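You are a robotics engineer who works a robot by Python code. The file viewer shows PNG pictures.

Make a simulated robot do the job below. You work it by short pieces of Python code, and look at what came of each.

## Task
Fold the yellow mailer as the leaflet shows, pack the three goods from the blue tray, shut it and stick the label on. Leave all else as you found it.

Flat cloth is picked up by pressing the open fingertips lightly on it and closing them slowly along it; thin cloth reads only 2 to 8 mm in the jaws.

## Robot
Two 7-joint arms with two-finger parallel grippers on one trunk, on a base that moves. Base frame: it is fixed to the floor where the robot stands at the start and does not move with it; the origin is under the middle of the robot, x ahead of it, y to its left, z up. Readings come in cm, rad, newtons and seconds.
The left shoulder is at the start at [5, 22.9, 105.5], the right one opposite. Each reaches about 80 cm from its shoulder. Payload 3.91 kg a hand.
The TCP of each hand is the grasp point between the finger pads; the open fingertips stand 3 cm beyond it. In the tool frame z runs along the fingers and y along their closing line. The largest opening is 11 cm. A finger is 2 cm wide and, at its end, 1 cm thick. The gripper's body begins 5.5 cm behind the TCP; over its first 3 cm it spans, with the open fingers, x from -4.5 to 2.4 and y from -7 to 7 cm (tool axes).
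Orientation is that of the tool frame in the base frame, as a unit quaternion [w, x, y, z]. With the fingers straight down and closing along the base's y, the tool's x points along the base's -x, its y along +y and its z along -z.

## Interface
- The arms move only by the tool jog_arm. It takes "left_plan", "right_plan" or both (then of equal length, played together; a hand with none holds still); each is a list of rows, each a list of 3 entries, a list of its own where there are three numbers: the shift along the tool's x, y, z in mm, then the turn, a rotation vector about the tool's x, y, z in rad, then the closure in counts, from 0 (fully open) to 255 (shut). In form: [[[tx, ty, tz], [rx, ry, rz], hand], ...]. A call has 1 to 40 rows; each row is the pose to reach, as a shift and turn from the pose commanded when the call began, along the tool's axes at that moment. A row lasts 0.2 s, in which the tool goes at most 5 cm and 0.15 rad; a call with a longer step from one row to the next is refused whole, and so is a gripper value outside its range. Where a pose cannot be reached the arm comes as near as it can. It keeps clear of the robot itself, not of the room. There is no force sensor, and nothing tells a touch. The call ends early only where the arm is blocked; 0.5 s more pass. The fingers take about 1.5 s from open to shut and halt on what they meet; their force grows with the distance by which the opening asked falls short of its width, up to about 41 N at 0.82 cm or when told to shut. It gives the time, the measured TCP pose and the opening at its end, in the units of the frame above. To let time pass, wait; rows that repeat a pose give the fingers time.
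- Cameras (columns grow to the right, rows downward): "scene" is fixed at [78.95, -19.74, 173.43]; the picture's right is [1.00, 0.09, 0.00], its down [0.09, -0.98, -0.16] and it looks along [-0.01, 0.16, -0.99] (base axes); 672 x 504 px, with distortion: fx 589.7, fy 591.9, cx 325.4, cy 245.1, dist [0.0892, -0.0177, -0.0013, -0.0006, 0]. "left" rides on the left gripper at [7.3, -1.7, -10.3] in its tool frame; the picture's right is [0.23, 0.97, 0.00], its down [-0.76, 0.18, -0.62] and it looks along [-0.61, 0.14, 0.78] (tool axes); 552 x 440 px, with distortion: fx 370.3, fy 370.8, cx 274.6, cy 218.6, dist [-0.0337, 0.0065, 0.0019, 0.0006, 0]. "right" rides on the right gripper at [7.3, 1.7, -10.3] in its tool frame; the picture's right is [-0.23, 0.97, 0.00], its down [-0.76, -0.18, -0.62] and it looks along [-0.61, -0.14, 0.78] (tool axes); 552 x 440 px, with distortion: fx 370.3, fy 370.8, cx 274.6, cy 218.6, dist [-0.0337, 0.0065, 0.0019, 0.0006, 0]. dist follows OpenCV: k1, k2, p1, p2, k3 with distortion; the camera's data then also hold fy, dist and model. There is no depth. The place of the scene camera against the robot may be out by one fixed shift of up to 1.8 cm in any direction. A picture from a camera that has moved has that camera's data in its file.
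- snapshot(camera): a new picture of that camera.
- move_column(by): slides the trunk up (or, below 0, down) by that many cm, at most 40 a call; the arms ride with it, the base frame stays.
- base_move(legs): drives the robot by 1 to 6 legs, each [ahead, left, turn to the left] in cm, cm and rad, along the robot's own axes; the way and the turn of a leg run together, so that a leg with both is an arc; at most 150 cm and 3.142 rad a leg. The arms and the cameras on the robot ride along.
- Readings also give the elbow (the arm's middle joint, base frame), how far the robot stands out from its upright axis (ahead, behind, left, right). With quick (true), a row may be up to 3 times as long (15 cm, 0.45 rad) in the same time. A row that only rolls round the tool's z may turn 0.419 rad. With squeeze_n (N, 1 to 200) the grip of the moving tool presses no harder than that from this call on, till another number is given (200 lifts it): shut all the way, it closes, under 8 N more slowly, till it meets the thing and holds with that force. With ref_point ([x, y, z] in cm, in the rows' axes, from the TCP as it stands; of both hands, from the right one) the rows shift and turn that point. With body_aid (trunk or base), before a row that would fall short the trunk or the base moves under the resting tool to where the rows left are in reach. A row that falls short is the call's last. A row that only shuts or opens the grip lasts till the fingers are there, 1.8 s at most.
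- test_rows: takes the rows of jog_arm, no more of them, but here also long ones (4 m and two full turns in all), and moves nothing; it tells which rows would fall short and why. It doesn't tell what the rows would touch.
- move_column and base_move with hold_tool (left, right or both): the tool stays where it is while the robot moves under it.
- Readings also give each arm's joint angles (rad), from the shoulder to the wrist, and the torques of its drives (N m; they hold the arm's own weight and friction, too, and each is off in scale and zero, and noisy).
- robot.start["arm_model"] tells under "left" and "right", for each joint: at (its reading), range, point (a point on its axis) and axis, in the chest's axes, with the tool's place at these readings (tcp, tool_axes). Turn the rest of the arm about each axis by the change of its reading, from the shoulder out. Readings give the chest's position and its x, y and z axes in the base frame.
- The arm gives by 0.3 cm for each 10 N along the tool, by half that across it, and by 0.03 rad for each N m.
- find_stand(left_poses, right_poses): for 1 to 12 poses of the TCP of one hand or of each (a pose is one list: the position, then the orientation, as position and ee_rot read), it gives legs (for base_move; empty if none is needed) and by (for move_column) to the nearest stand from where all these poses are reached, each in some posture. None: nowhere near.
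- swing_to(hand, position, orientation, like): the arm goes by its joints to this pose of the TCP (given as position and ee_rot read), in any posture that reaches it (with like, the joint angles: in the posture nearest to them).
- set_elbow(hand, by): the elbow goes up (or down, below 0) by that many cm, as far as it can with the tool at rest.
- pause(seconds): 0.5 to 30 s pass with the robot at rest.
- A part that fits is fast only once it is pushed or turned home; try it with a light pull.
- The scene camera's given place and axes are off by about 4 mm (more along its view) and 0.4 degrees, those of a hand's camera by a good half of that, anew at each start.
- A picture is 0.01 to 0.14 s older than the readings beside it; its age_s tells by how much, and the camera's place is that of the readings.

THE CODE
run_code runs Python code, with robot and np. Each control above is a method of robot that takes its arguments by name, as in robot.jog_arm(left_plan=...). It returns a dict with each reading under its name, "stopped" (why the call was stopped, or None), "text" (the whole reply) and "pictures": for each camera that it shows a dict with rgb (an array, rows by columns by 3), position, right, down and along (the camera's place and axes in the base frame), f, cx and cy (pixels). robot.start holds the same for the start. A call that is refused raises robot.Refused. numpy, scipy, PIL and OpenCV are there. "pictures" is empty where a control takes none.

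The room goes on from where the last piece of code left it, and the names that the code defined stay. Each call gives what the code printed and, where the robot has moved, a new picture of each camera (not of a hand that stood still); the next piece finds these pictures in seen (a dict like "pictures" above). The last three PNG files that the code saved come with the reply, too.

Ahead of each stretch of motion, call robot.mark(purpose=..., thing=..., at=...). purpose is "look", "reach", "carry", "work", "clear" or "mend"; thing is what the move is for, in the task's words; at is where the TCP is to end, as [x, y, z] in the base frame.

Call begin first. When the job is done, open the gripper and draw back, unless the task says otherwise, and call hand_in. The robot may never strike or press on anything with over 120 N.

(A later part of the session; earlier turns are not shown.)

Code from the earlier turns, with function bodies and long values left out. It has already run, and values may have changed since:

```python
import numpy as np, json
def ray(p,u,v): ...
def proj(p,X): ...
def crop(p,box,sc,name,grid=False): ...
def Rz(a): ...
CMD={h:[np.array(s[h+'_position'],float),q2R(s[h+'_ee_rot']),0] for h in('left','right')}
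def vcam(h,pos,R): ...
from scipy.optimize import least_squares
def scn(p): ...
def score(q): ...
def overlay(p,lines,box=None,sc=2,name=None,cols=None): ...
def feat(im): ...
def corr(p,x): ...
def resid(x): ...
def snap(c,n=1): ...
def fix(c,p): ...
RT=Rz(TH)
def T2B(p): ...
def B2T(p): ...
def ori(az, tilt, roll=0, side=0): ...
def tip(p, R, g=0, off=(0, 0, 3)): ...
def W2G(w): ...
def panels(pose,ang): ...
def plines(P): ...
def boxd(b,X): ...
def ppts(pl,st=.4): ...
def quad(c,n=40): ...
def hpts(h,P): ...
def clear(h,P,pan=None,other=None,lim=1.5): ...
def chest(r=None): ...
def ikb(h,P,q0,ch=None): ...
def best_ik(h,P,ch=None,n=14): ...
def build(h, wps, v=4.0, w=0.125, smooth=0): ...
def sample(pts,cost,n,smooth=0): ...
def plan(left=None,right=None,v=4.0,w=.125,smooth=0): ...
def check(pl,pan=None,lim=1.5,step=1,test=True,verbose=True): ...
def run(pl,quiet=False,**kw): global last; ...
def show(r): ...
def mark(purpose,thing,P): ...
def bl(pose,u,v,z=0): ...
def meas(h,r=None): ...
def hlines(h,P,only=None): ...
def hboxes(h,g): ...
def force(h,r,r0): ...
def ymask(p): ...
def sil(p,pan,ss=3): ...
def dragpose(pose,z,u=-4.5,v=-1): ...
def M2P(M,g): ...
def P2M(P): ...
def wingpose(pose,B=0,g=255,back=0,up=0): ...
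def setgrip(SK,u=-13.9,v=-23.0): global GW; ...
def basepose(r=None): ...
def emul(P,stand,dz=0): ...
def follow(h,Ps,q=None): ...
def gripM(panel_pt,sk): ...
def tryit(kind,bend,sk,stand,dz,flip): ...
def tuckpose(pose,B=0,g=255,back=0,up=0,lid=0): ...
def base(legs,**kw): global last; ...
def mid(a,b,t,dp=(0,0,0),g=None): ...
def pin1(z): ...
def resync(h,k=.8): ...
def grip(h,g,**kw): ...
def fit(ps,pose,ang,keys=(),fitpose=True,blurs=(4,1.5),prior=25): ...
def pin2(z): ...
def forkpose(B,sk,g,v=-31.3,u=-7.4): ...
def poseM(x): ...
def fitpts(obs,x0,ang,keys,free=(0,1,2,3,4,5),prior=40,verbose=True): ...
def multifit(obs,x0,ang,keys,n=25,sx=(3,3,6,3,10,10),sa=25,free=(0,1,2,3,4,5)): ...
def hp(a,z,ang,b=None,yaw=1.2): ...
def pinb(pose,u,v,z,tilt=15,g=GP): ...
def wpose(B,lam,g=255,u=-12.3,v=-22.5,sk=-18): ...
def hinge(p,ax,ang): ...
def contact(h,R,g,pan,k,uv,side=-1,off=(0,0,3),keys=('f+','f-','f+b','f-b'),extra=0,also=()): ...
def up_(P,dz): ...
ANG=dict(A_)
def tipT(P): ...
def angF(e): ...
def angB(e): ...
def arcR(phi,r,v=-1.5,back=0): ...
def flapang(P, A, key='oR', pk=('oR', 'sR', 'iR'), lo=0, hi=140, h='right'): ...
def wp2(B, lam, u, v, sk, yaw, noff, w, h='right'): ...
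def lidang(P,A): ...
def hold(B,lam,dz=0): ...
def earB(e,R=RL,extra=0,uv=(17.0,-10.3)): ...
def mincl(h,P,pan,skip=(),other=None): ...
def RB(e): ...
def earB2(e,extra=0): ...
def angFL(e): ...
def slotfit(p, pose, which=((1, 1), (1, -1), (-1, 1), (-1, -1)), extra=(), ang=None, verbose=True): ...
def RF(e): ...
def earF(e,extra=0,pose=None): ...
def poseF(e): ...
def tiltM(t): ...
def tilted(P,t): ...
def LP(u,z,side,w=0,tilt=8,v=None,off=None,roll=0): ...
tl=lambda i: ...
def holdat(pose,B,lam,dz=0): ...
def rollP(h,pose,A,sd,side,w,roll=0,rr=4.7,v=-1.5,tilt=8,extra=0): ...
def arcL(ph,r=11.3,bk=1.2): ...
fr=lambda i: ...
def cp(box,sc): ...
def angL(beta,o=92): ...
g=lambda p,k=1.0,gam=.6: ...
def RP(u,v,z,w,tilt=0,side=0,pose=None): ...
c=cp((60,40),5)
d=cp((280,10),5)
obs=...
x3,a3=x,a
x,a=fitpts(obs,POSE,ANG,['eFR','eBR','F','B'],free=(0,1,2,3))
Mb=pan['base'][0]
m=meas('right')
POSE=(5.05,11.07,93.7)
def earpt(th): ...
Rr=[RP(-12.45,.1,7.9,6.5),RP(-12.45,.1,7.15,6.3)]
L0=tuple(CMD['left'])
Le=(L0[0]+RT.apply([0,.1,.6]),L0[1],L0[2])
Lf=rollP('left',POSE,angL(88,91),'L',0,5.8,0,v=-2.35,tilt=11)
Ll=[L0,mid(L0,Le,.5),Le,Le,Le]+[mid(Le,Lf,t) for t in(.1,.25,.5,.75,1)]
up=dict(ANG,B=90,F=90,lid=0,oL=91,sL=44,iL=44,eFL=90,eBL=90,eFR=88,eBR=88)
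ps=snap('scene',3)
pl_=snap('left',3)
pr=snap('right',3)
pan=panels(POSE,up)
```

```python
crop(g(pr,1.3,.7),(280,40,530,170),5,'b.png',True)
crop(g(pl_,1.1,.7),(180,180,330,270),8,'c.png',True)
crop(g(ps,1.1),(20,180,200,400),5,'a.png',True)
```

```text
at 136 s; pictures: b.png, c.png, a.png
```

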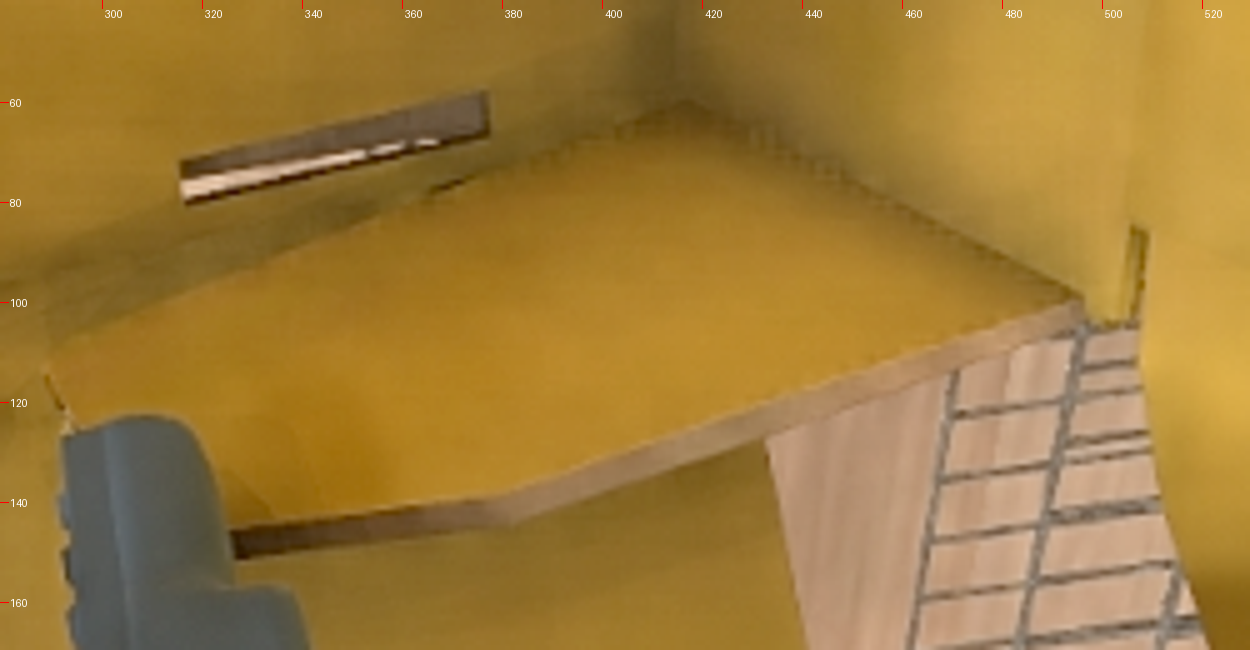

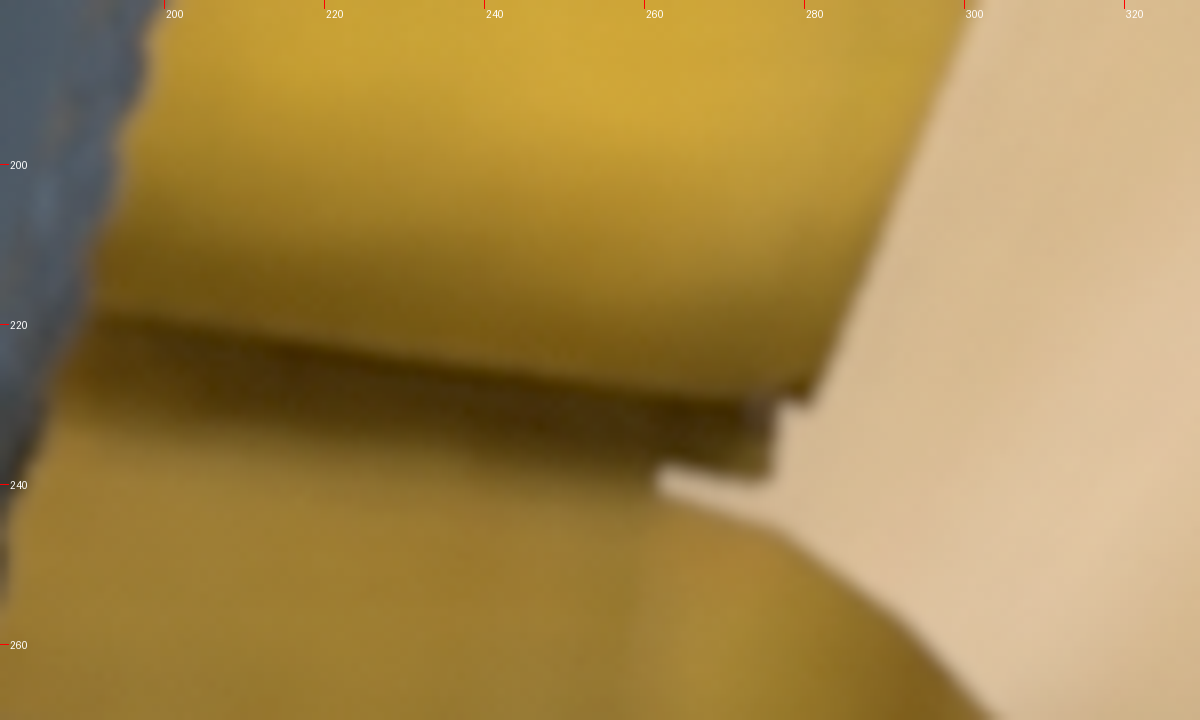

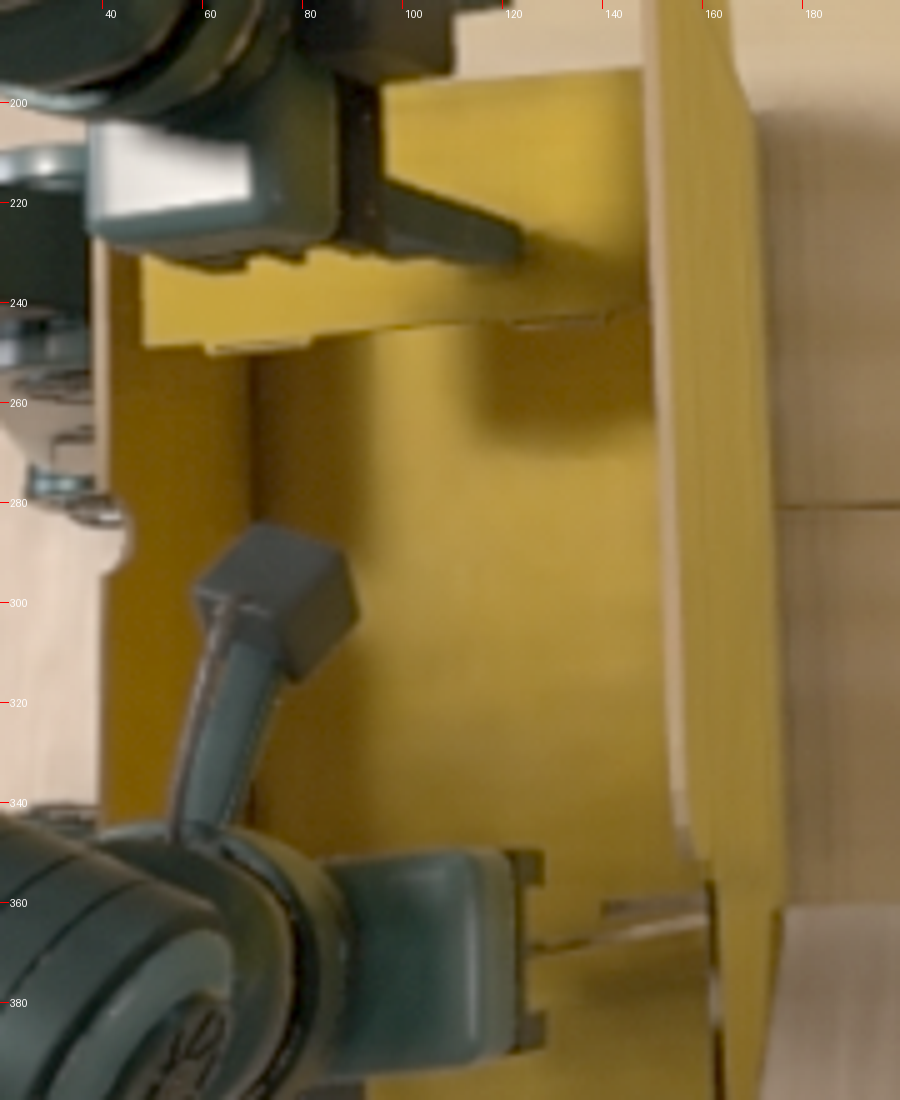

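```python
c=cp((60,80),5);d=cp((280,40),5);s=cp((20,180),5);l=cp((180,180),8)
obs=[(pr,'base',(-11.3,5.5,-.1),c(567,149)),(pr,'base',(-11.3,2.4,-.1),c(837,85)),(pr,'base',(-11.3,-2.4,-.1),d(182,183)),(pr,'base',(-11.3,-5.5,-.1),d(489,114)),
(pr,'F',(-11.55,14,-.15),c(93,568)),(pr,'eFR',(-16.2,13.5,0),c(597,507)),(pr,'eFR',(-18.65,8.1,0),c(1010,210)),
(pr,'eBR',(-16.2,-13.5,0),d(507,494)),(pr,'eBR',(-18.65,-8.1,0),d(46,372)),(pr,'eBR',(-11.7,-13.85,0),d(1078,300)),
(ps,'iL',(25.6,6.9,-.3),s(144,347)),(ps,'iL',(25.6,2.4,-.3),s(313,337)),(ps,'iL',(25.6,-2.4,-.3),s(510,324)),(pl_,'iL',(25.6,-2.4,-.3),(139,137)),(pl_,'iL',(25.6,2.4,-.3),(136,10)),(pl_,'sL',(18.7,-7.2,-.3),l(812,405)),(pl_,'B',(11.55,-13.95,-.3),l(772,478))]
A1={**ANG,'F':79,'B':79,'oL':93,'sL':42,'iL':42,'eFR':78,'eBR':78}
x,a=fitpts(obs,POSE,A1,['eFR','eBR','F','B','oL','sL','iL'],free=(0,1,2));x3,a3=x,a
x,a=fitpts(obs,POSE,A1,['eFR','eBR','F','B','oL','sL','iL'],free=(0,1,2,3,4,5))
pan=panels(poseM(x),a);Mb=pan['base'][0]
for k,sv in(('eFR',1),('eBR',-1)):
    for uv in((16.2,13.5),(17.4,12.85),(18.65,12.2),(18.65,7.8)):print(k,uv,(np.linalg.inv(Mb)@pan[k][0]@[-uv[0],sv*uv[1],-.15,1])[:3].round(2))
m=meas('right')
for s_ in(1,-1):print((np.linalg.inv(Mb)@[*(m[0]+m[1].apply([0,s_*(1.64/2+.5),3])),1])[:3].round(2))
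```

```text
[ 5.03 11.18 93.78  0.    0.    0.  ] {'B': 78.8, 'lid': 8.0, 'tuck': 0.0, 'F': 79.9, 'eFR': 83.7, 'eFL': 119.0, 'eBR': 84.6, 'oR': 45.2, 'sR': 3.0, 'iR': 3.0, 'eBL': 116.0, 'oL': 94.2, 'sL': 52.6, 'iL': 30.2} 
res [1.2 0.7 0.3 0.3 2.5 1.8 3.1 2.6 2.8 4.1 1.3 1.6 1.5 2.  1.6 2.5 0.7]
[ 5.02 11.12 93.84 -0.11 -0.19 -0.6 ] {'B': 78.2, 'lid': 8.0, 'tuck': 0.0, 'F': 79.1, 'eFR': 83.7, 'eFL': 119.0, 'eBR': 84.7, 'oR': 45.2, 'sR': 3.0, 'iR': 3.0, 'eBL': 116.0, 'oL': 93.3, 'sL': 47.8, 'iL': 35.3} 
res [0.6 0.4 0.4 1.4 0.9 2.1 2.6 2.7 2.4 2.  1.  1.  2.1 1.9 1.  2.4 1.9]
eFR (16.2, 13.5) [-12.06   4.01   6.71]
eFR (17.4, 12.85) [-12.19   2.72   6.3 ]
eFR (18.65, 12.2) [-12.33   1.38   5.9 ]
eFR (18.65, 7.8) [-12.33   0.55   1.58]
eBR (16.2, 13.5) [-11.98  -4.11   6.77]
eBR (17.4, 12.85) [-12.1   -2.81   6.37]
eBR (18.65, 12.2) [-12.21  -1.46   5.99]
eBR (18.65, 7.8) [-12.21  -0.56   1.69]
[-11.88  -1.33   5.92]
[-11.87   1.31   5.91]
at 136 s; pictures: none, as the robot has not moved
```

```python
R0=tuple(CMD['right'])
dz=lambda P,z,w=None,du=0:(P[0]+RT.apply(Rz(POSE[2]).apply([du,0,z])),P[1],P[2] if w is None else (W2G(w) if w>0 else 255))
r=run({'right':[dz(R0,0,1.25),dz(R0,-.08,.85),dz(R0,-.15,.85)]})
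pl_=snap('left',3);pr=snap('right',3)
crop(g(pr,1.3,.7),(60,40,530,230),2,'a.png',True)
crop(g(pl_,1.1,.7),(180,180,330,270),6,'c.png',True)
```

```text
t 137.2 stopped None chest [2.22, -17.31, 117.37]
left tipT [ 6.77 21.33  7.2 ] errT [ 0.01  0.09 -0.11] 0.007 w 5.81 q [ 1.89  0.45 -2.03  1.83 -1.57  1.16 -1.72] tau [8.86, 0.14, 6.92, -1.09, 0.13, -0.1, 0.01]
right tipT [ 5.87 -0.68  5.43] errT [0.11 0.05 0.28] 0.003 w 0.75 q [ 1.73  0.6  -1.89  1.75 -1.48  1.32 -0.51] tau [11.09, -2.4, 3.78, 0.05, 0.05, -0.33, 0.03]
at 137 s; pictures: scene, right, a.png, c.png
```

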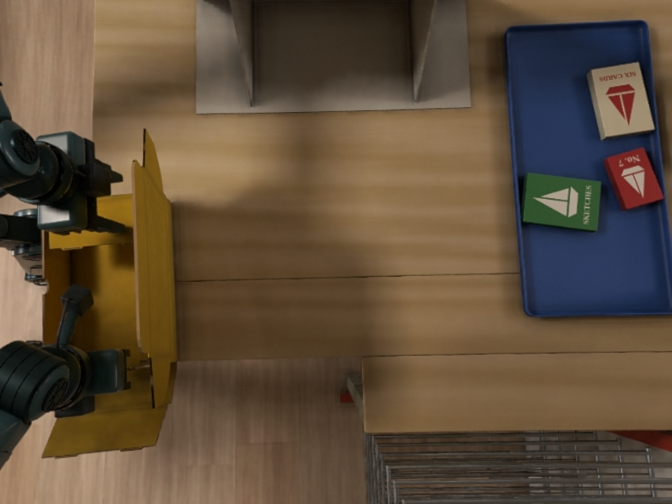

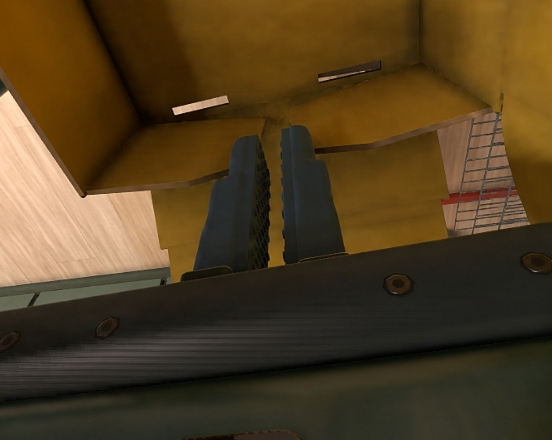

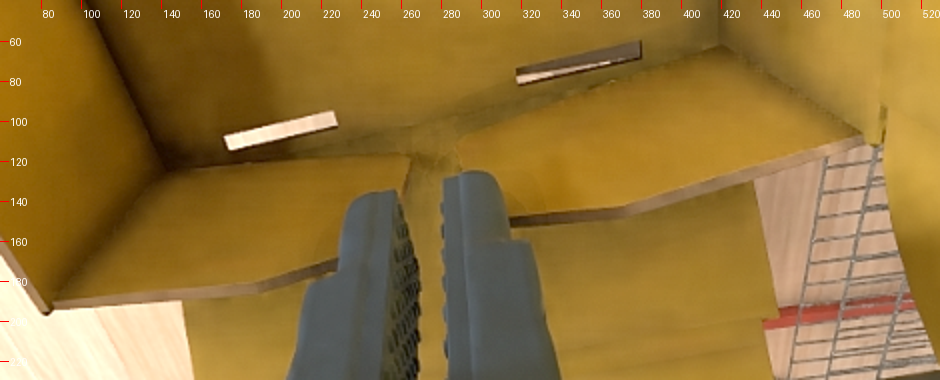

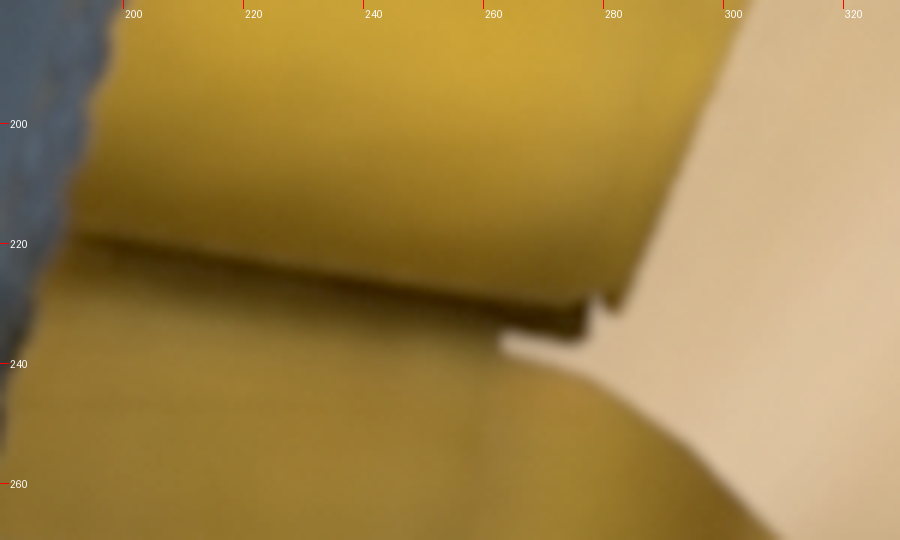

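```python
R0=tuple(CMD['right'])
r=run({'right':[dz(R0,-.05,.38),dz(R0,-.15,0),dz(R0,-.25,0)]})
ps=snap('scene',3);pl_=snap('left',3);pr=snap('right',3)
POSE=(5.05,11.15,93.8);ANG.update({'B':86,'F':86.5,'eFR':86,'eBR':86,'eFL':91,'eBL':91,'oL':91,'sL':45,'iL':43,'lid':8})
pan=panels(POSE,ANG)
overlay(g(pr,1.3,.7),plines(pan),(60,40,530,230),2.2,'a.png')
overlay(g(pl_,1.1,.8),plines(pan),(100,0,420,280),3.4,'b.png')
overlay(g(ps,1.1),plines(pan),(20,160,220,420),4,'c.png')
```

```text
t 138.1 stopped None chest [2.25, -17.31, 117.37]
left tipT [ 6.75 21.33  7.18] errT [ 0.    0.09 -0.13] 0.006 w 5.79 q [ 1.89  0.45 -2.03  1.83 -1.56  1.16 -1.72] tau [9.38, -0.55, 7.32, -1.44, -0.05, -0.16, -0.07]
right tipT [ 5.84 -0.68  5.14] errT [0.06 0.04 0.24] 0.007 w 0.0 q [ 1.72  0.6  -1.89  1.75 -1.49  1.31 -0.51] tau [11.37, -1.57, 3.6, 0.69, 0.22, -0.22, 0.13]
at 138 s; pictures: scene, right, a.png, b.png, c.png
```

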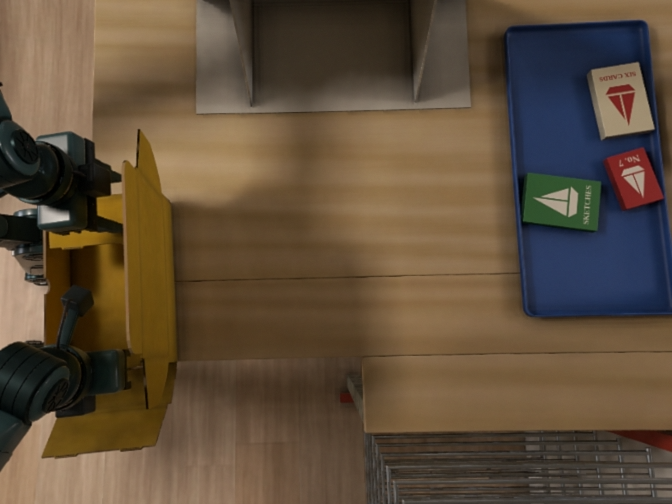

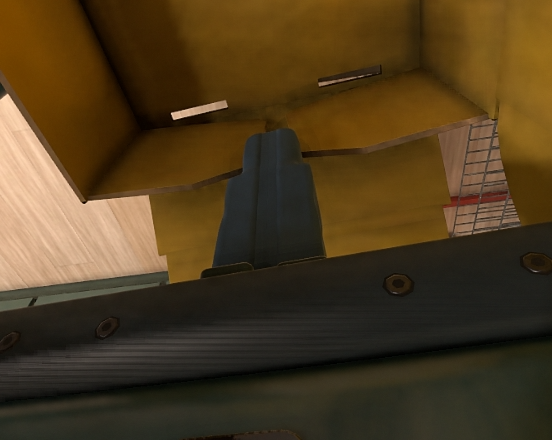

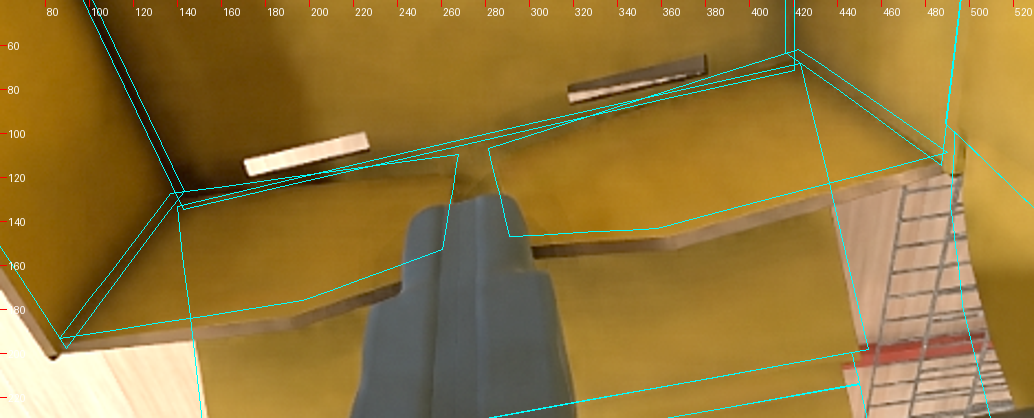

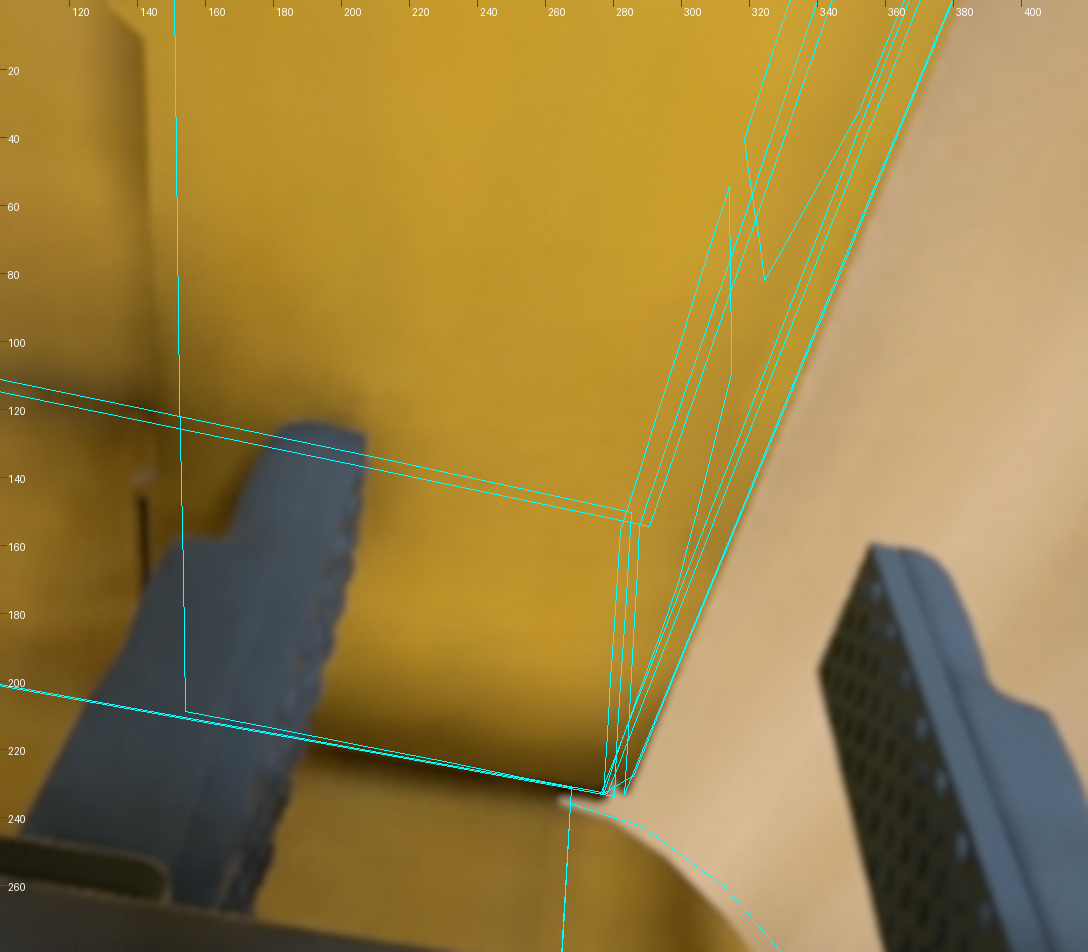

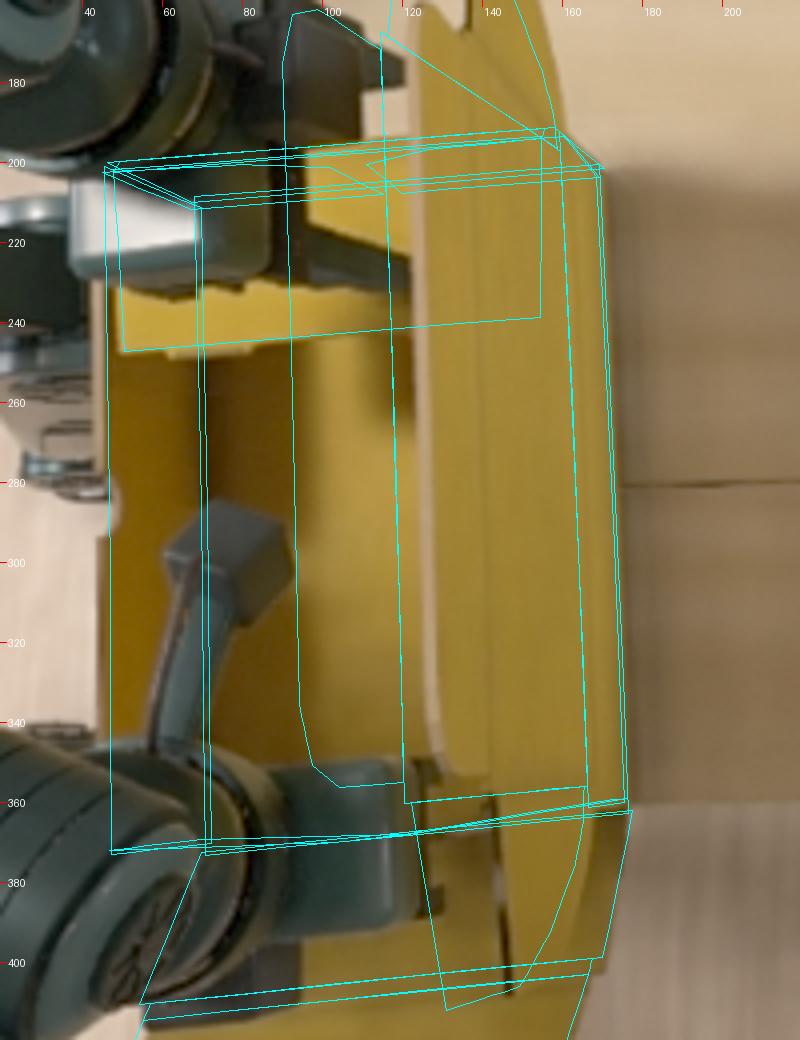

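```python
POSE=(5.05,11.07,93.8);ANG.update({'B':85,'F':85,'lid':1})
def straddle(h,pose,A,sd,c,rr=4.7,v=-2.3,tilt=11):
    k=1 if sd=='L' else -1;R=ori(pose[2]-90,tilt,0,0);w0=6;pan=panels(pose,A);Mb=pan['base'][0]
    P=contact(h,R,W2G(w0),pan,'i'+sd,(k*(19.25+rr),v),off=(0,-k*(w0/2+.08),3),keys=('f-','f-b') if k>0 else ('f+','f+b'))
    pad=np.linalg.inv(Mb)@[*(P[0]+R.apply([0,-k*(w0/2+.08),3])),1]
    w=12.1+c-k*pad[0]
    return (P[0]+R.apply([0,k*(w/2-w0/2-.08),0]),R,W2G(w)),w,pad[:3].round(2)
def angS(sd,b,o=90.5): return {**ANG,'o'+sd:o,'s'+sd:b/2,'i'+sd:b/2}
W=[]
for b_,c_ in((96,.55),(105,.45),(114,.3),(123,.2),(132,.15),(141,.15),(150,.15)):
    P,w,pad=straddle('left',POSE,angS('L',b_),'L',c_);W.append(P);print(b_,round(w,2),pad,tipT(P),clear('left',P,panels(POSE,angS('L',b_)),CMD['right'],1))
print(tipT(CMD['left']))
mark('work','left inner wall of the yellow mailer',W[-1])
r=run({'left':W},squeeze_n=25)
ps=snap('scene',3);pl_=snap('left',3)
pan=panels(POSE,angS('L',150))
overlay(g(pl_,1.1,.7),plines(pan),(100,0,420,280),3.4,'b.png')
overlay(g(ps,1.1),plines(pan),(20,160,220,420),4,'c.png')
```

```text
96 5.98 [ 6.67 -2.3   6.64] [ 6.7 20.9  6.6] ['f+/oL 1.0', 'f+/sL 0.9', 'f-/iL 0.3']
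105 5.81 [ 6.74 -2.3   5.86] [ 6.7 20.8  5.9] ['f+/oL 0.9', 'f+/sL 0.8', 'f-/iL 0.3']
114 5.48 [ 6.92 -2.3   5.1 ] [ 6.7 20.9  5.1] ['f+/oL 0.7', 'f+/sL 0.7', 'f-/iL 0.3']
123 5.08 [ 7.22 -2.3   4.38] [ 6.7 21.   4.4] ['f+/oL 0.6', 'f+b/oL 0.9', 'f+/sL 0.5', 'f+b/sL 1.0', 'f-/iL 0.3']
132 4.62 [ 7.63 -2.3   3.72] [ 6.7 21.1  3.7] ['f+/oL 0.6', 'f+b/oL 0.6', 'f+/sL 0.5', 'f+b/sL 0.5', 'f+/iL 1.0', 'f-/iL 0.3', 'f+b/iL 1.0']
141 4.11 [ 8.14 -2.3   3.13] [ 6.7 21.4  3.1] ['f+/oL 0.6', 'f+b/oL 0.6', 'f+/sL 0.5', 'f+b/sL 0.5', 'f-/iL 0.3', 'f+b/iL 1.0']
150 3.51 [ 8.74 -2.3   2.63] [ 6.6 21.7  2.6] ['f+/oL 0.5', 'f+b/oL 0.6', 'f+/sL 0.7', 'f+b/sL 0.5', 'f-/iL 0.3', 'f+b/iL 1.0']
[ 6.7 21.2  7.3]
t 140.0 stopped None chest [2.23, -17.31, 117.47]
left tipT [ 6.66 21.69  2.54] errT [ 0.02  0.02 -0.08] 0.007 w 3.26 q [ 1.81  0.43 -2.1   1.82 -1.66  1.08 -1.68] tau [8.78, 1.41, 5.68, -0.72, -0.18, 0.19, -0.01]
right tipT [ 5.83 -0.71  5.1 ] errT [ 0.04 -0.    0.2 ] 0.009 w 0.0 q [ 1.72  0.6  -1.89  1.75 -1.5   1.31 -0.51] tau [11.75, -2.23, 3.64, 0.54, 0.31, -0.05, 0.06]
at 140 s; pictures: scene, left, b.png, c.png
```

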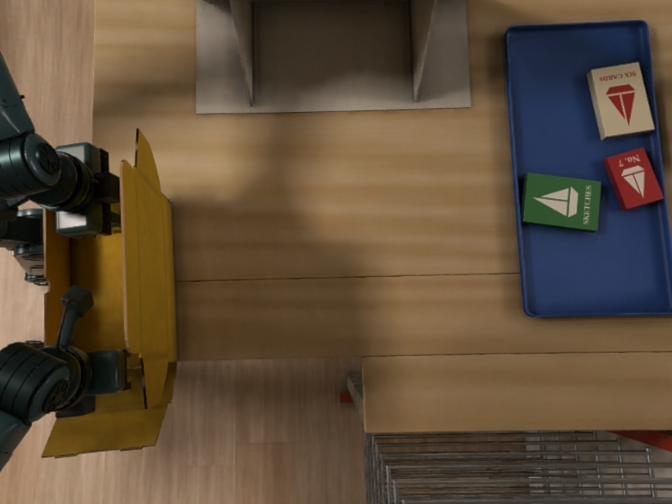

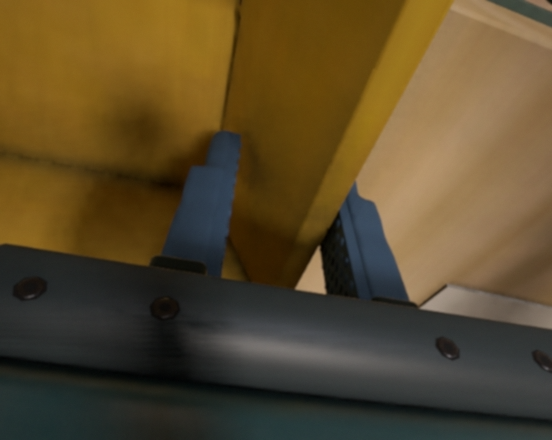

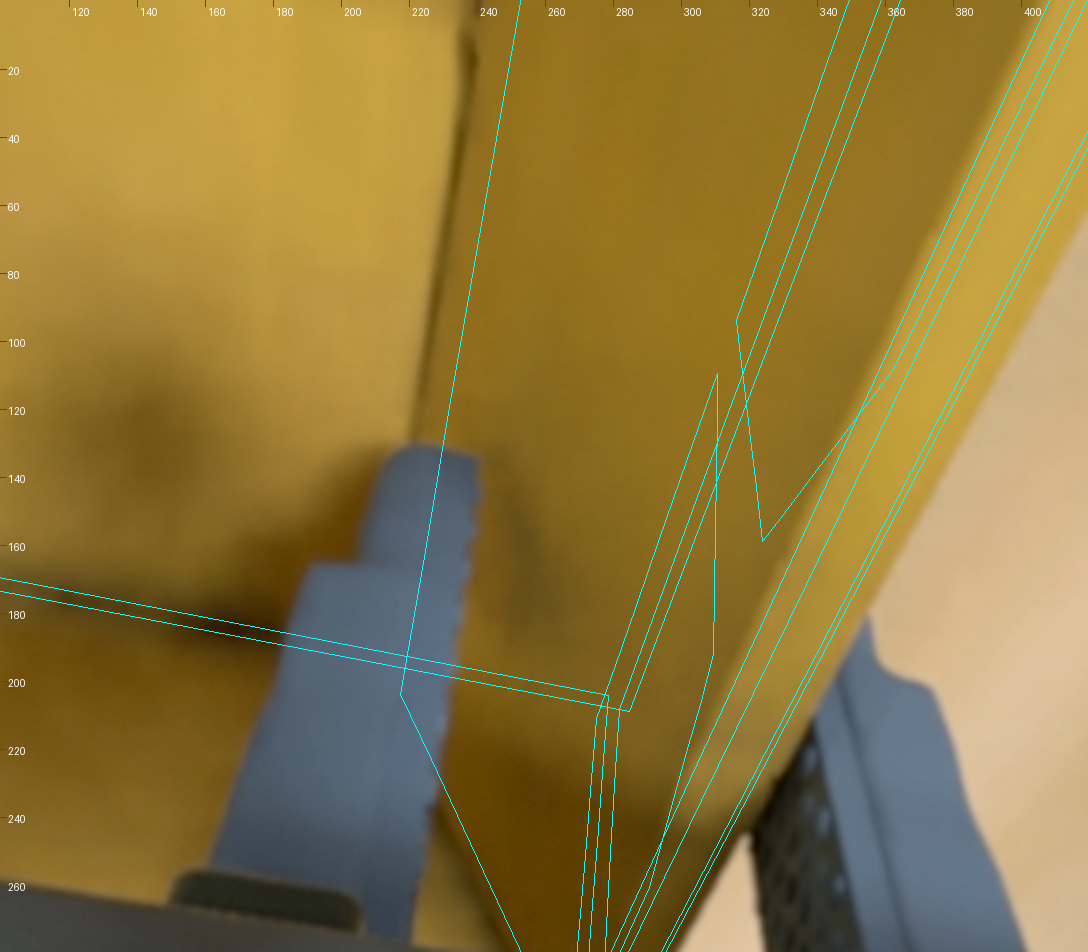

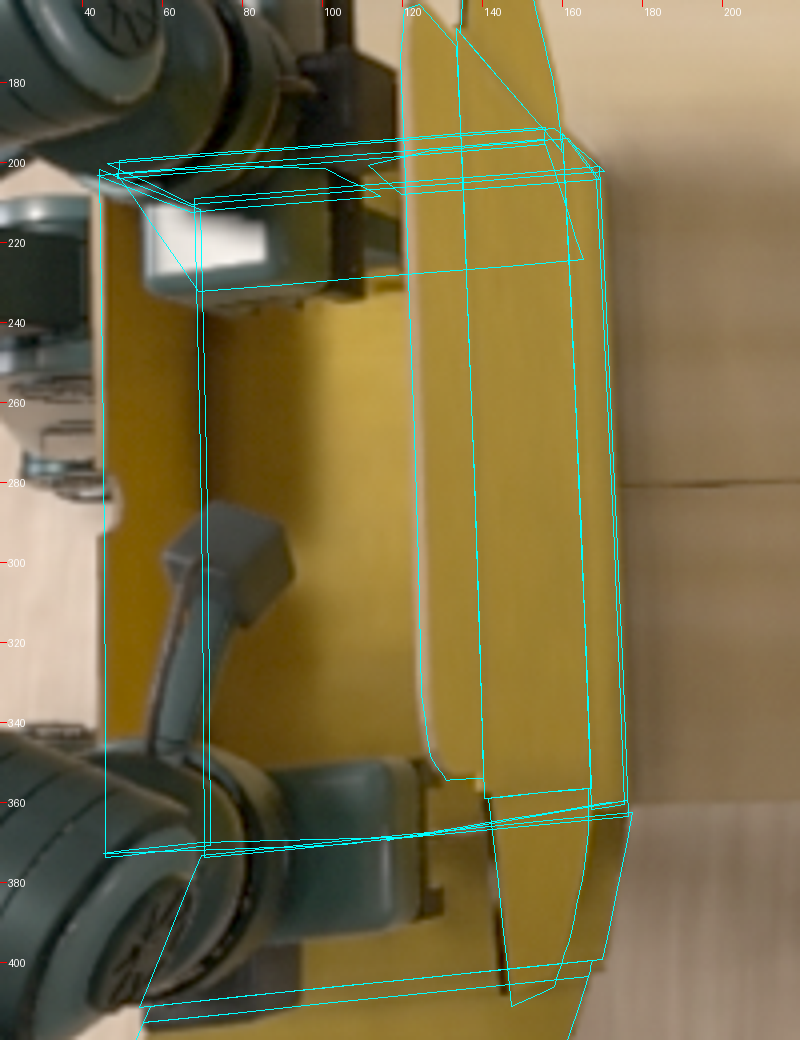

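```python
def wallP(pose,sd,uc,z,w,v=-2.3,tilt=11):
    k=1 if sd=='L' else -1;return tip(bl(pose,k*uc,v,z),ori(pose[2]-90,tilt,0,0),W2G(w) if w>0 else 255)
W=[wallP(POSE,'L',12.2-w/2,z,w) for w,z in((2.8,2.5),(2.3,2.42),(1.85,2.38),(1.45,2.35))]+[wallP(POSE,'L',11.6,2.35,1.05),wallP(POSE,'L',11.6,2.35,0)]
r=run({'left':W},squeeze_n=22)
print(r['text'][:1500])
ps=snap('scene',3);pl_=snap('left',3)
pan=panels(POSE,angS('L',180,90))
overlay(g(pl_,1.1,.7),plines(pan),(100,0,420,280),3.4,'b.png')
```

```text
t 141.8 stopped None chest [2.22, -17.31, 117.47]
left tipT [ 6.55 22.6   2.44] errT [-0.04 -0.14  0.09] 0.021 w 1.89 q [ 1.81  0.47 -2.1   1.84 -1.67  1.06 -1.7 ] tau [8.26, 0.36, 3.79, -1.16, -0.36, 0.87, -0.22]
right tipT [ 5.66 -0.63  4.95] errT [-0.11  0.09  0.05] 0.004 w 0.0 q [ 1.72  0.6  -1.89  1.75 -1.49  1.31 -0.51] tau [12.67, -1.89, 4.23, 0.43, 0.07, -0.07, 0.06]
time_s: 141.8
left_position: [47.01, -2.47, 91.68]
left_ee_rot: [0.097, -0.088, 0.991, -0.002]
left_width: 1.89
left_joint angles: [1.813, 0.473, -2.103, 1.836, -1.669, 1.061, -1.698]
left_joint torques: [8.26, 0.36, 3.79, -1.16, -0.36, 0.87, -0.22]
left_elbow: [30.77, 21.48, 123.2]
right_position: [49.19, -25.63, 94.25]
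right_ee_rot: [0.0, 0.644, 0.765, 0.002]
right_width: 0.0
right_joint angles: [1.717, 0.6, -1.894, 1.754, -1.494, 1.307, -0.511]
right_joint torques: [12.67, -1.89, 4.23, 0.43, 0.07, -0.07, 0.06]
right_elbow: [37.64, -52.52, 120.62]
left joints allow a turn about the tool's z of: [1.222, -4.712]
trunk travel left (down, up): [-39.6, 10.7]
robot x, y, heading: [2.04, -17.63, 0.108]
stands out: [51.5, 29.5, 42.2, 45.6]
chest position: [2.22, -17.31, 117.47]
chest axes: [[0.9941, 0.1089, 0.0006], [-0.1089, 0.9941, 0.0001], [-0.0006, -0.0001, 1.0]]
at 142 s; pictures: scene, left, b.png
```

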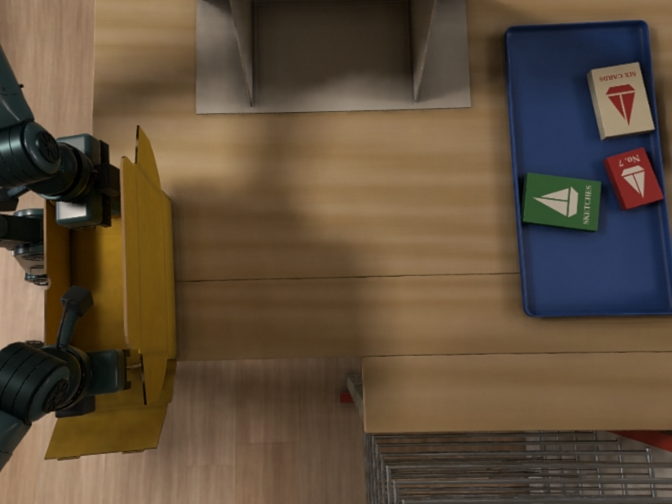

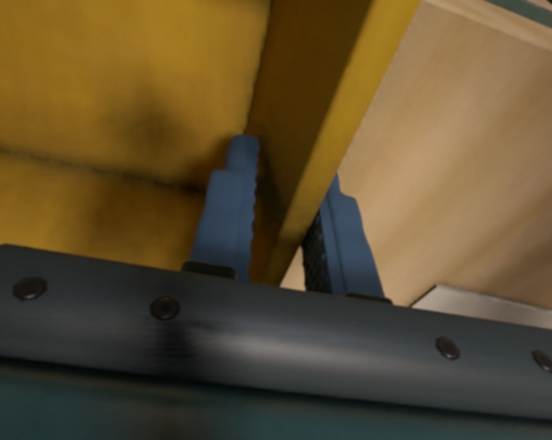

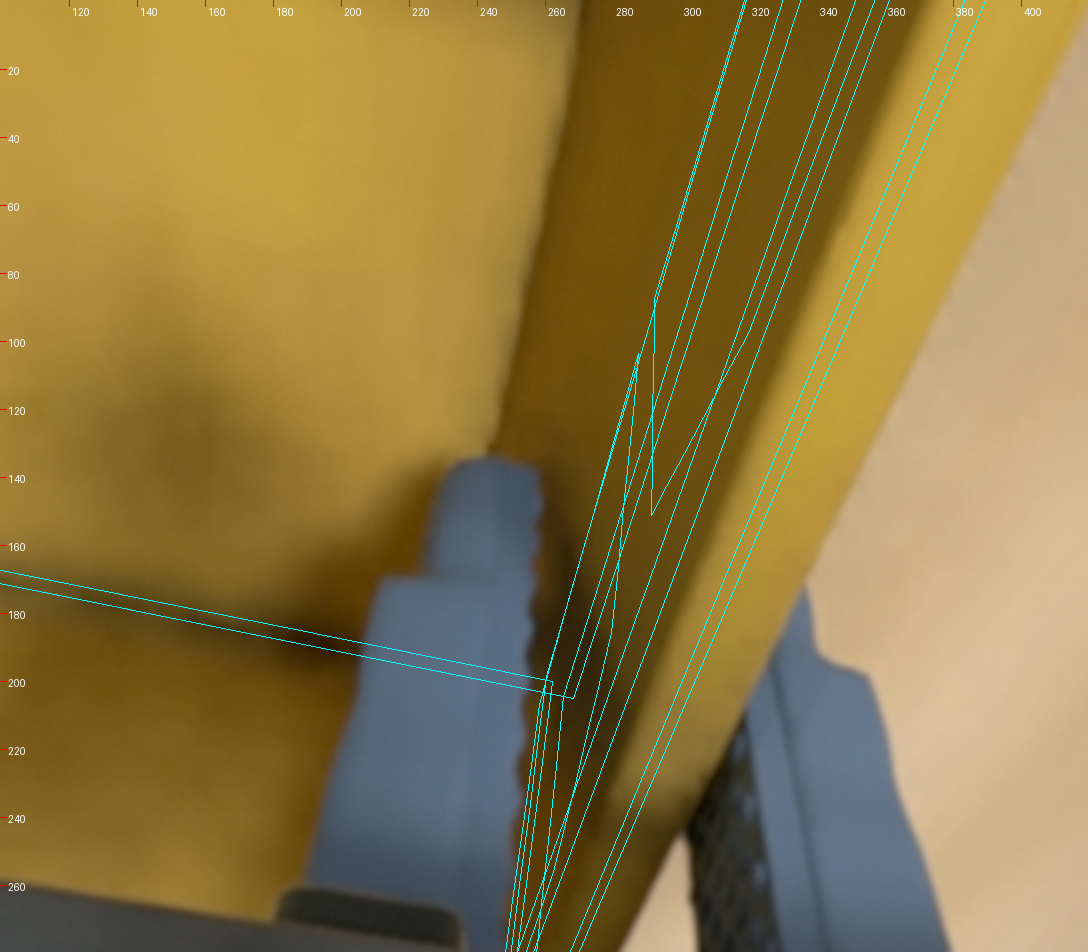

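```python
pr=snap('right',3)
crop(g(pl_,1.4,.6),(180,0,440,300),4,'a.png',True)
crop(g(ps,1.3,.6),(20,160,200,400),4,'b.png',True)
overlay(g(pr,1.3,.7),plines(pan),(60,0,530,230),2.2,'c.png')
```

```text
at 142 s; pictures: a.png, b.png, c.png
```

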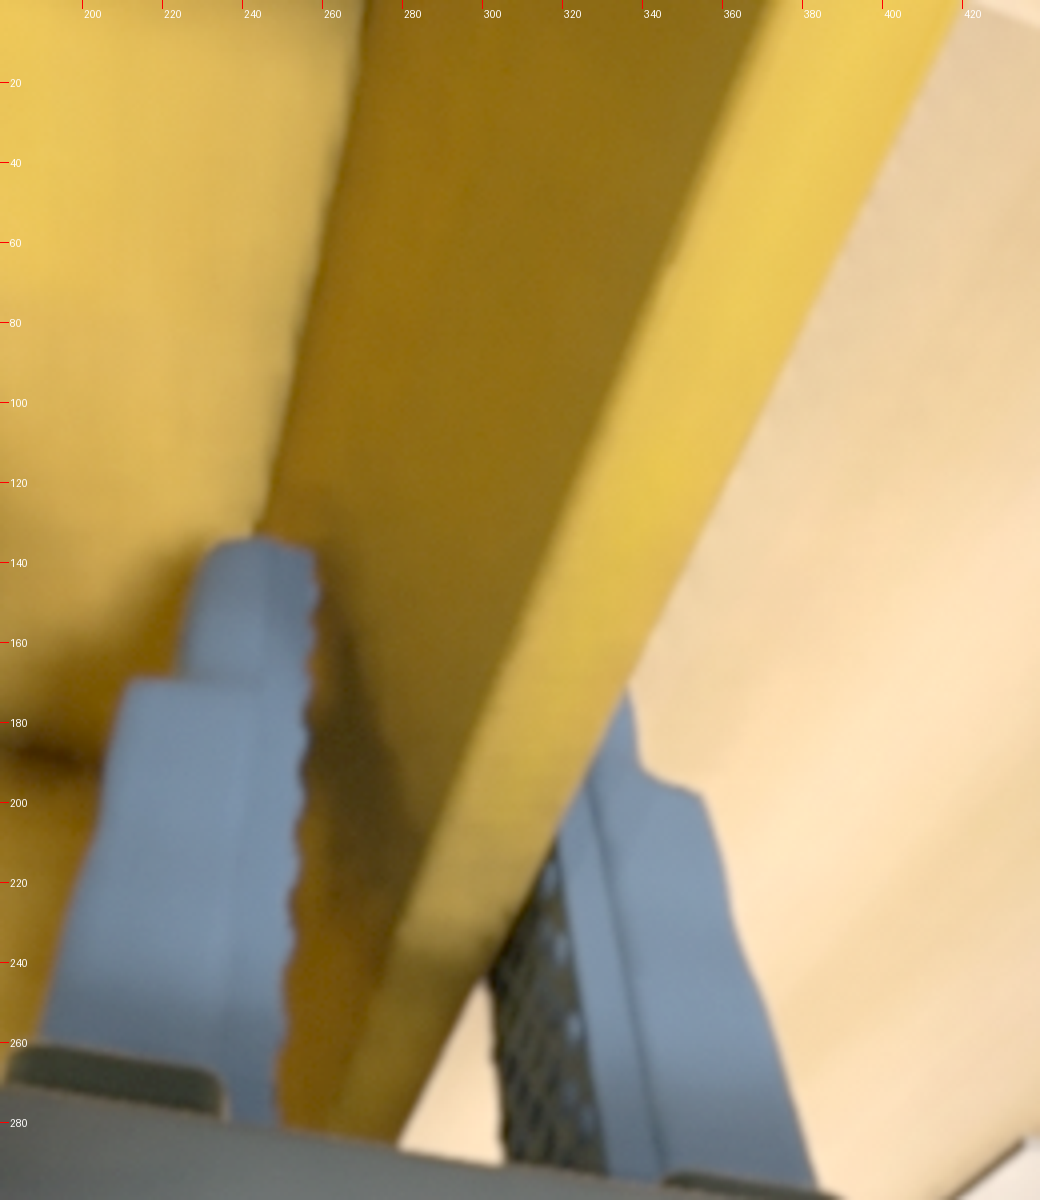

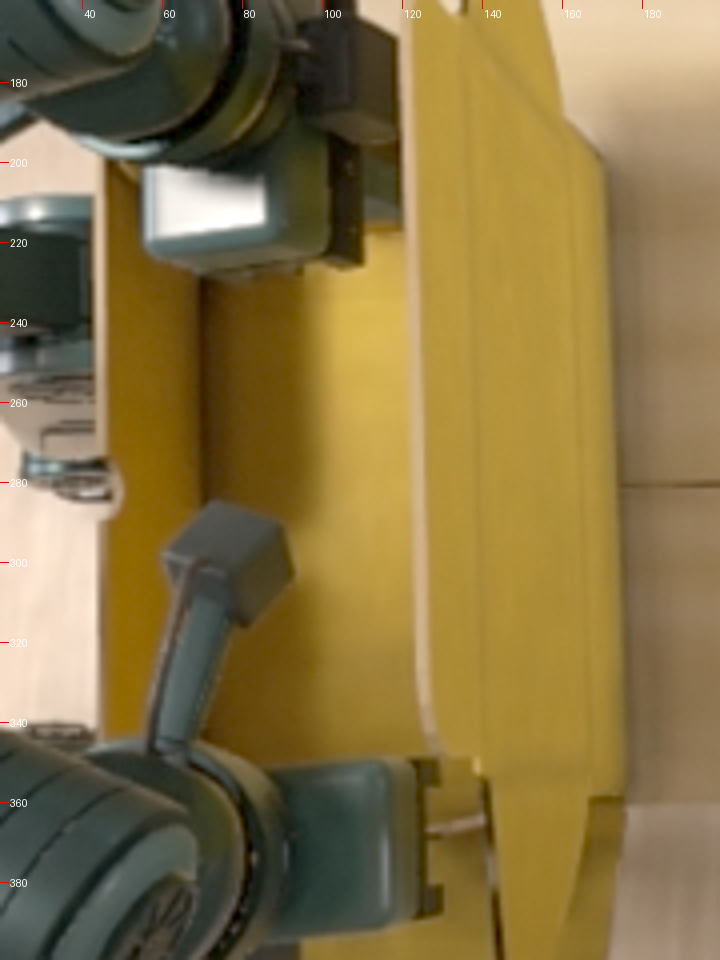

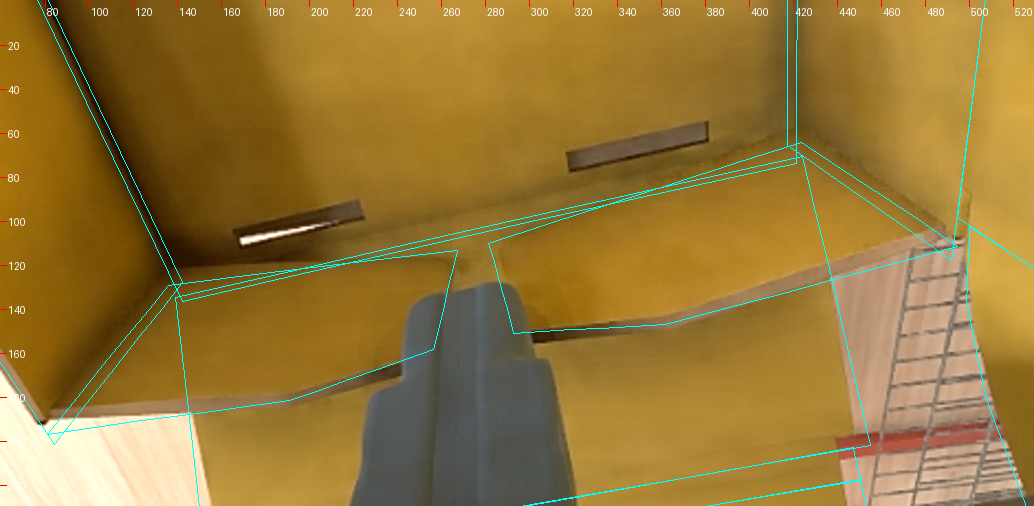

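```python
def linefit(lobs,pobs,x0,ang,keys,free=(0,1,2),prior=30):
    x0=np.array(list(x0)+[0]*(6-len(x0)),float);free=list(free)
    def un(z):
        x=x0.copy();x[free]=z[:len(free)];a=dict(ang);a.update(dict(zip(keys,z[len(free):])));return x,a
    z0=np.r_[x0[free],[ang.get(k,0) for k in keys]]
    def res(z):
        x,a=un(z);P=panels(poseM(x),a);o=[]
        for p,k,A_,B_,pxs in lobs:
            A3=(P[k][0]@[*A_,1])[:3];B3=(P[k][0]@[*B_,1])[:3]
            for px in pxs:
                c0,d=ray(p,*px);n=np.cross(B3-A3,A3-c0);n/=np.linalg.norm(n);o.append(d@n/np.linalg.norm(d)*p['f'])
        for p,k,uv,px in pobs:o+=list(proj(p,(P[k][0]@[*uv,1])[:3])[0]-px)
        return np.r_[o,(z-z0)[len(free):]/prior]
    so=least_squares(res,z0,loss='soft_l1',f_scale=1.5);x,a=un(so.x)
    print(x.round(2),{k:round(float(a[k]),1) for k in keys},'res',so.fun.round(1));return x,a
l=cp((180,0),4);c=cp((60,0),2.2)
lobs=[(pl_,'iL',(25.6,-6,-.3),(25.6,6,-.3),[l(352,100),l(258,520)]),(pl_,'sL',(19.3,-6,-.27),(19.3,6,-.27),[l(765,10),l(410,900)]),(pl_,'sL',(18.45,-6,-.26),(18.45,6,-.26),[l(955,10),l(400,1140)])]
pobs=[(pr,'base',(-11.3,5.5,-.1),c(237,238)),(pr,'base',(-11.3,2.4,-.1),c(362,209)),(pr,'base',(-11.3,-2.4,-.1),c(569,162)),(pr,'base',(-11.3,-5.5,-.1),c(708,131))]
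x,a=linefit(lobs,pobs,(5.05,11.6,93.8),angS('L',168,90),['oL','sL','iL'])
pan=panels(poseM(x),a);Mb=pan['base'][0];m=meas('left')
print('tab tip',(np.linalg.inv(Mb)@pan['iL'][0]@[25.9,0,-.15,1])[:3].round(2))
for s_ in(1,-1):print((np.linalg.inv(Mb)@[*(m[0]+m[1].apply([0,s_*(1.89/2+.05),3])),1])[:3].round(2))
print((np.linalg.inv(Mb)[:3,:3]@m[1].as_matrix()).round(3))
```

```text
[ 5.13 11.56 93.38  0.    0.    0.  ] {'oL': 91.6, 'sL': 84.5, 'iL': 79.4} res [-0.3  0.4  0.2 -0.2 -0.2  0.3  0.  -0.2  0.2 -0.2 -0.3  0.1  0.2  0.3
  0.1  0.  -0.2]
tab tip [ 9.4  -0.    0.06]
[11.93 -2.05  2.42]
[ 9.94 -2.07  2.46]
[[-0.013  1.    -0.019]
 [ 0.981  0.009 -0.192]
 [-0.192 -0.021 -0.981]]
at 142 s; pictures: none, as the robot has not moved
```

```python
POSE=(5.13,11.56,93.4);VL=-2.05
W=[wallP(POSE,'L',12.2-w/2,z,w,VL) for w,z in((2.5,2.3),(2.85,1.6),(3.0,.9),(2.6,.85),(2.1,.85),(1.6,.85))]+[wallP(POSE,'L',11.6,.85,1.1,VL),wallP(POSE,'L',11.6,.85,0,VL)]
print(clear('left',W[-1],panels(POSE,angS('L',180,90)),CMD['right'],1.2))
mark('work','left inner wall of the yellow mailer',W[-1])
r=run({'left':W},squeeze_n=25)
ps=snap('scene',3);pl_=snap('left',3);pr=snap('right',2)
pan=panels(POSE,angS('L',180,90))
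overlay(g(pl_,1.3,.6),plines(pan),(160,0,440,300),3.4,'b.png')
```

```text
['f+/table 0.9', 'f-/table 0.9', 'f+/base 0.7', 'f-/base 0.7', 'f+/eFL 1.1', 'f-/eFL 1.1', 'f+b/eFL 0.9', 'f-b/eFL 0.9', 'f+/eBL 0.3', 'f-/eBL -0.3', 'f+b/eBL 0.3', 'f-b/eBL -0.3', 'f+/oL -0.2', 'f-/oL 0.2', 'f+b/oL -0.2', 'f-b/oL 0.2', 'f+b/sL -0.4', 'f-b/sL -0.3', 'f+/iL 0.2', 'f-/iL -0.2', 'f+b/iL 0.2', 'f-b/iL -0.2']
t 144.5 stopped None chest [2.21, -17.3, 117.47]
left tipT [ 6.45 23.57  1.02] errT [-0.05  0.31  0.17] 0.005 w 0.9 q [ 1.79  0.47 -2.12  1.83 -1.7   1.05 -1.69] tau [7.62, -1.69, 5.52, -1.06, 0.24, -0.08, 0.01]
right tipT [ 5.65 -0.65  4.95] errT [-0.12  0.07  0.05] 0.005 w 0.0 q [ 1.72  0.6  -1.9   1.75 -1.49  1.31 -0.51] tau [12.11, -2.05, 4.18, 0.06, 0.01, -0.18, 0.06]
at 145 s; pictures: scene, left, b.png
```

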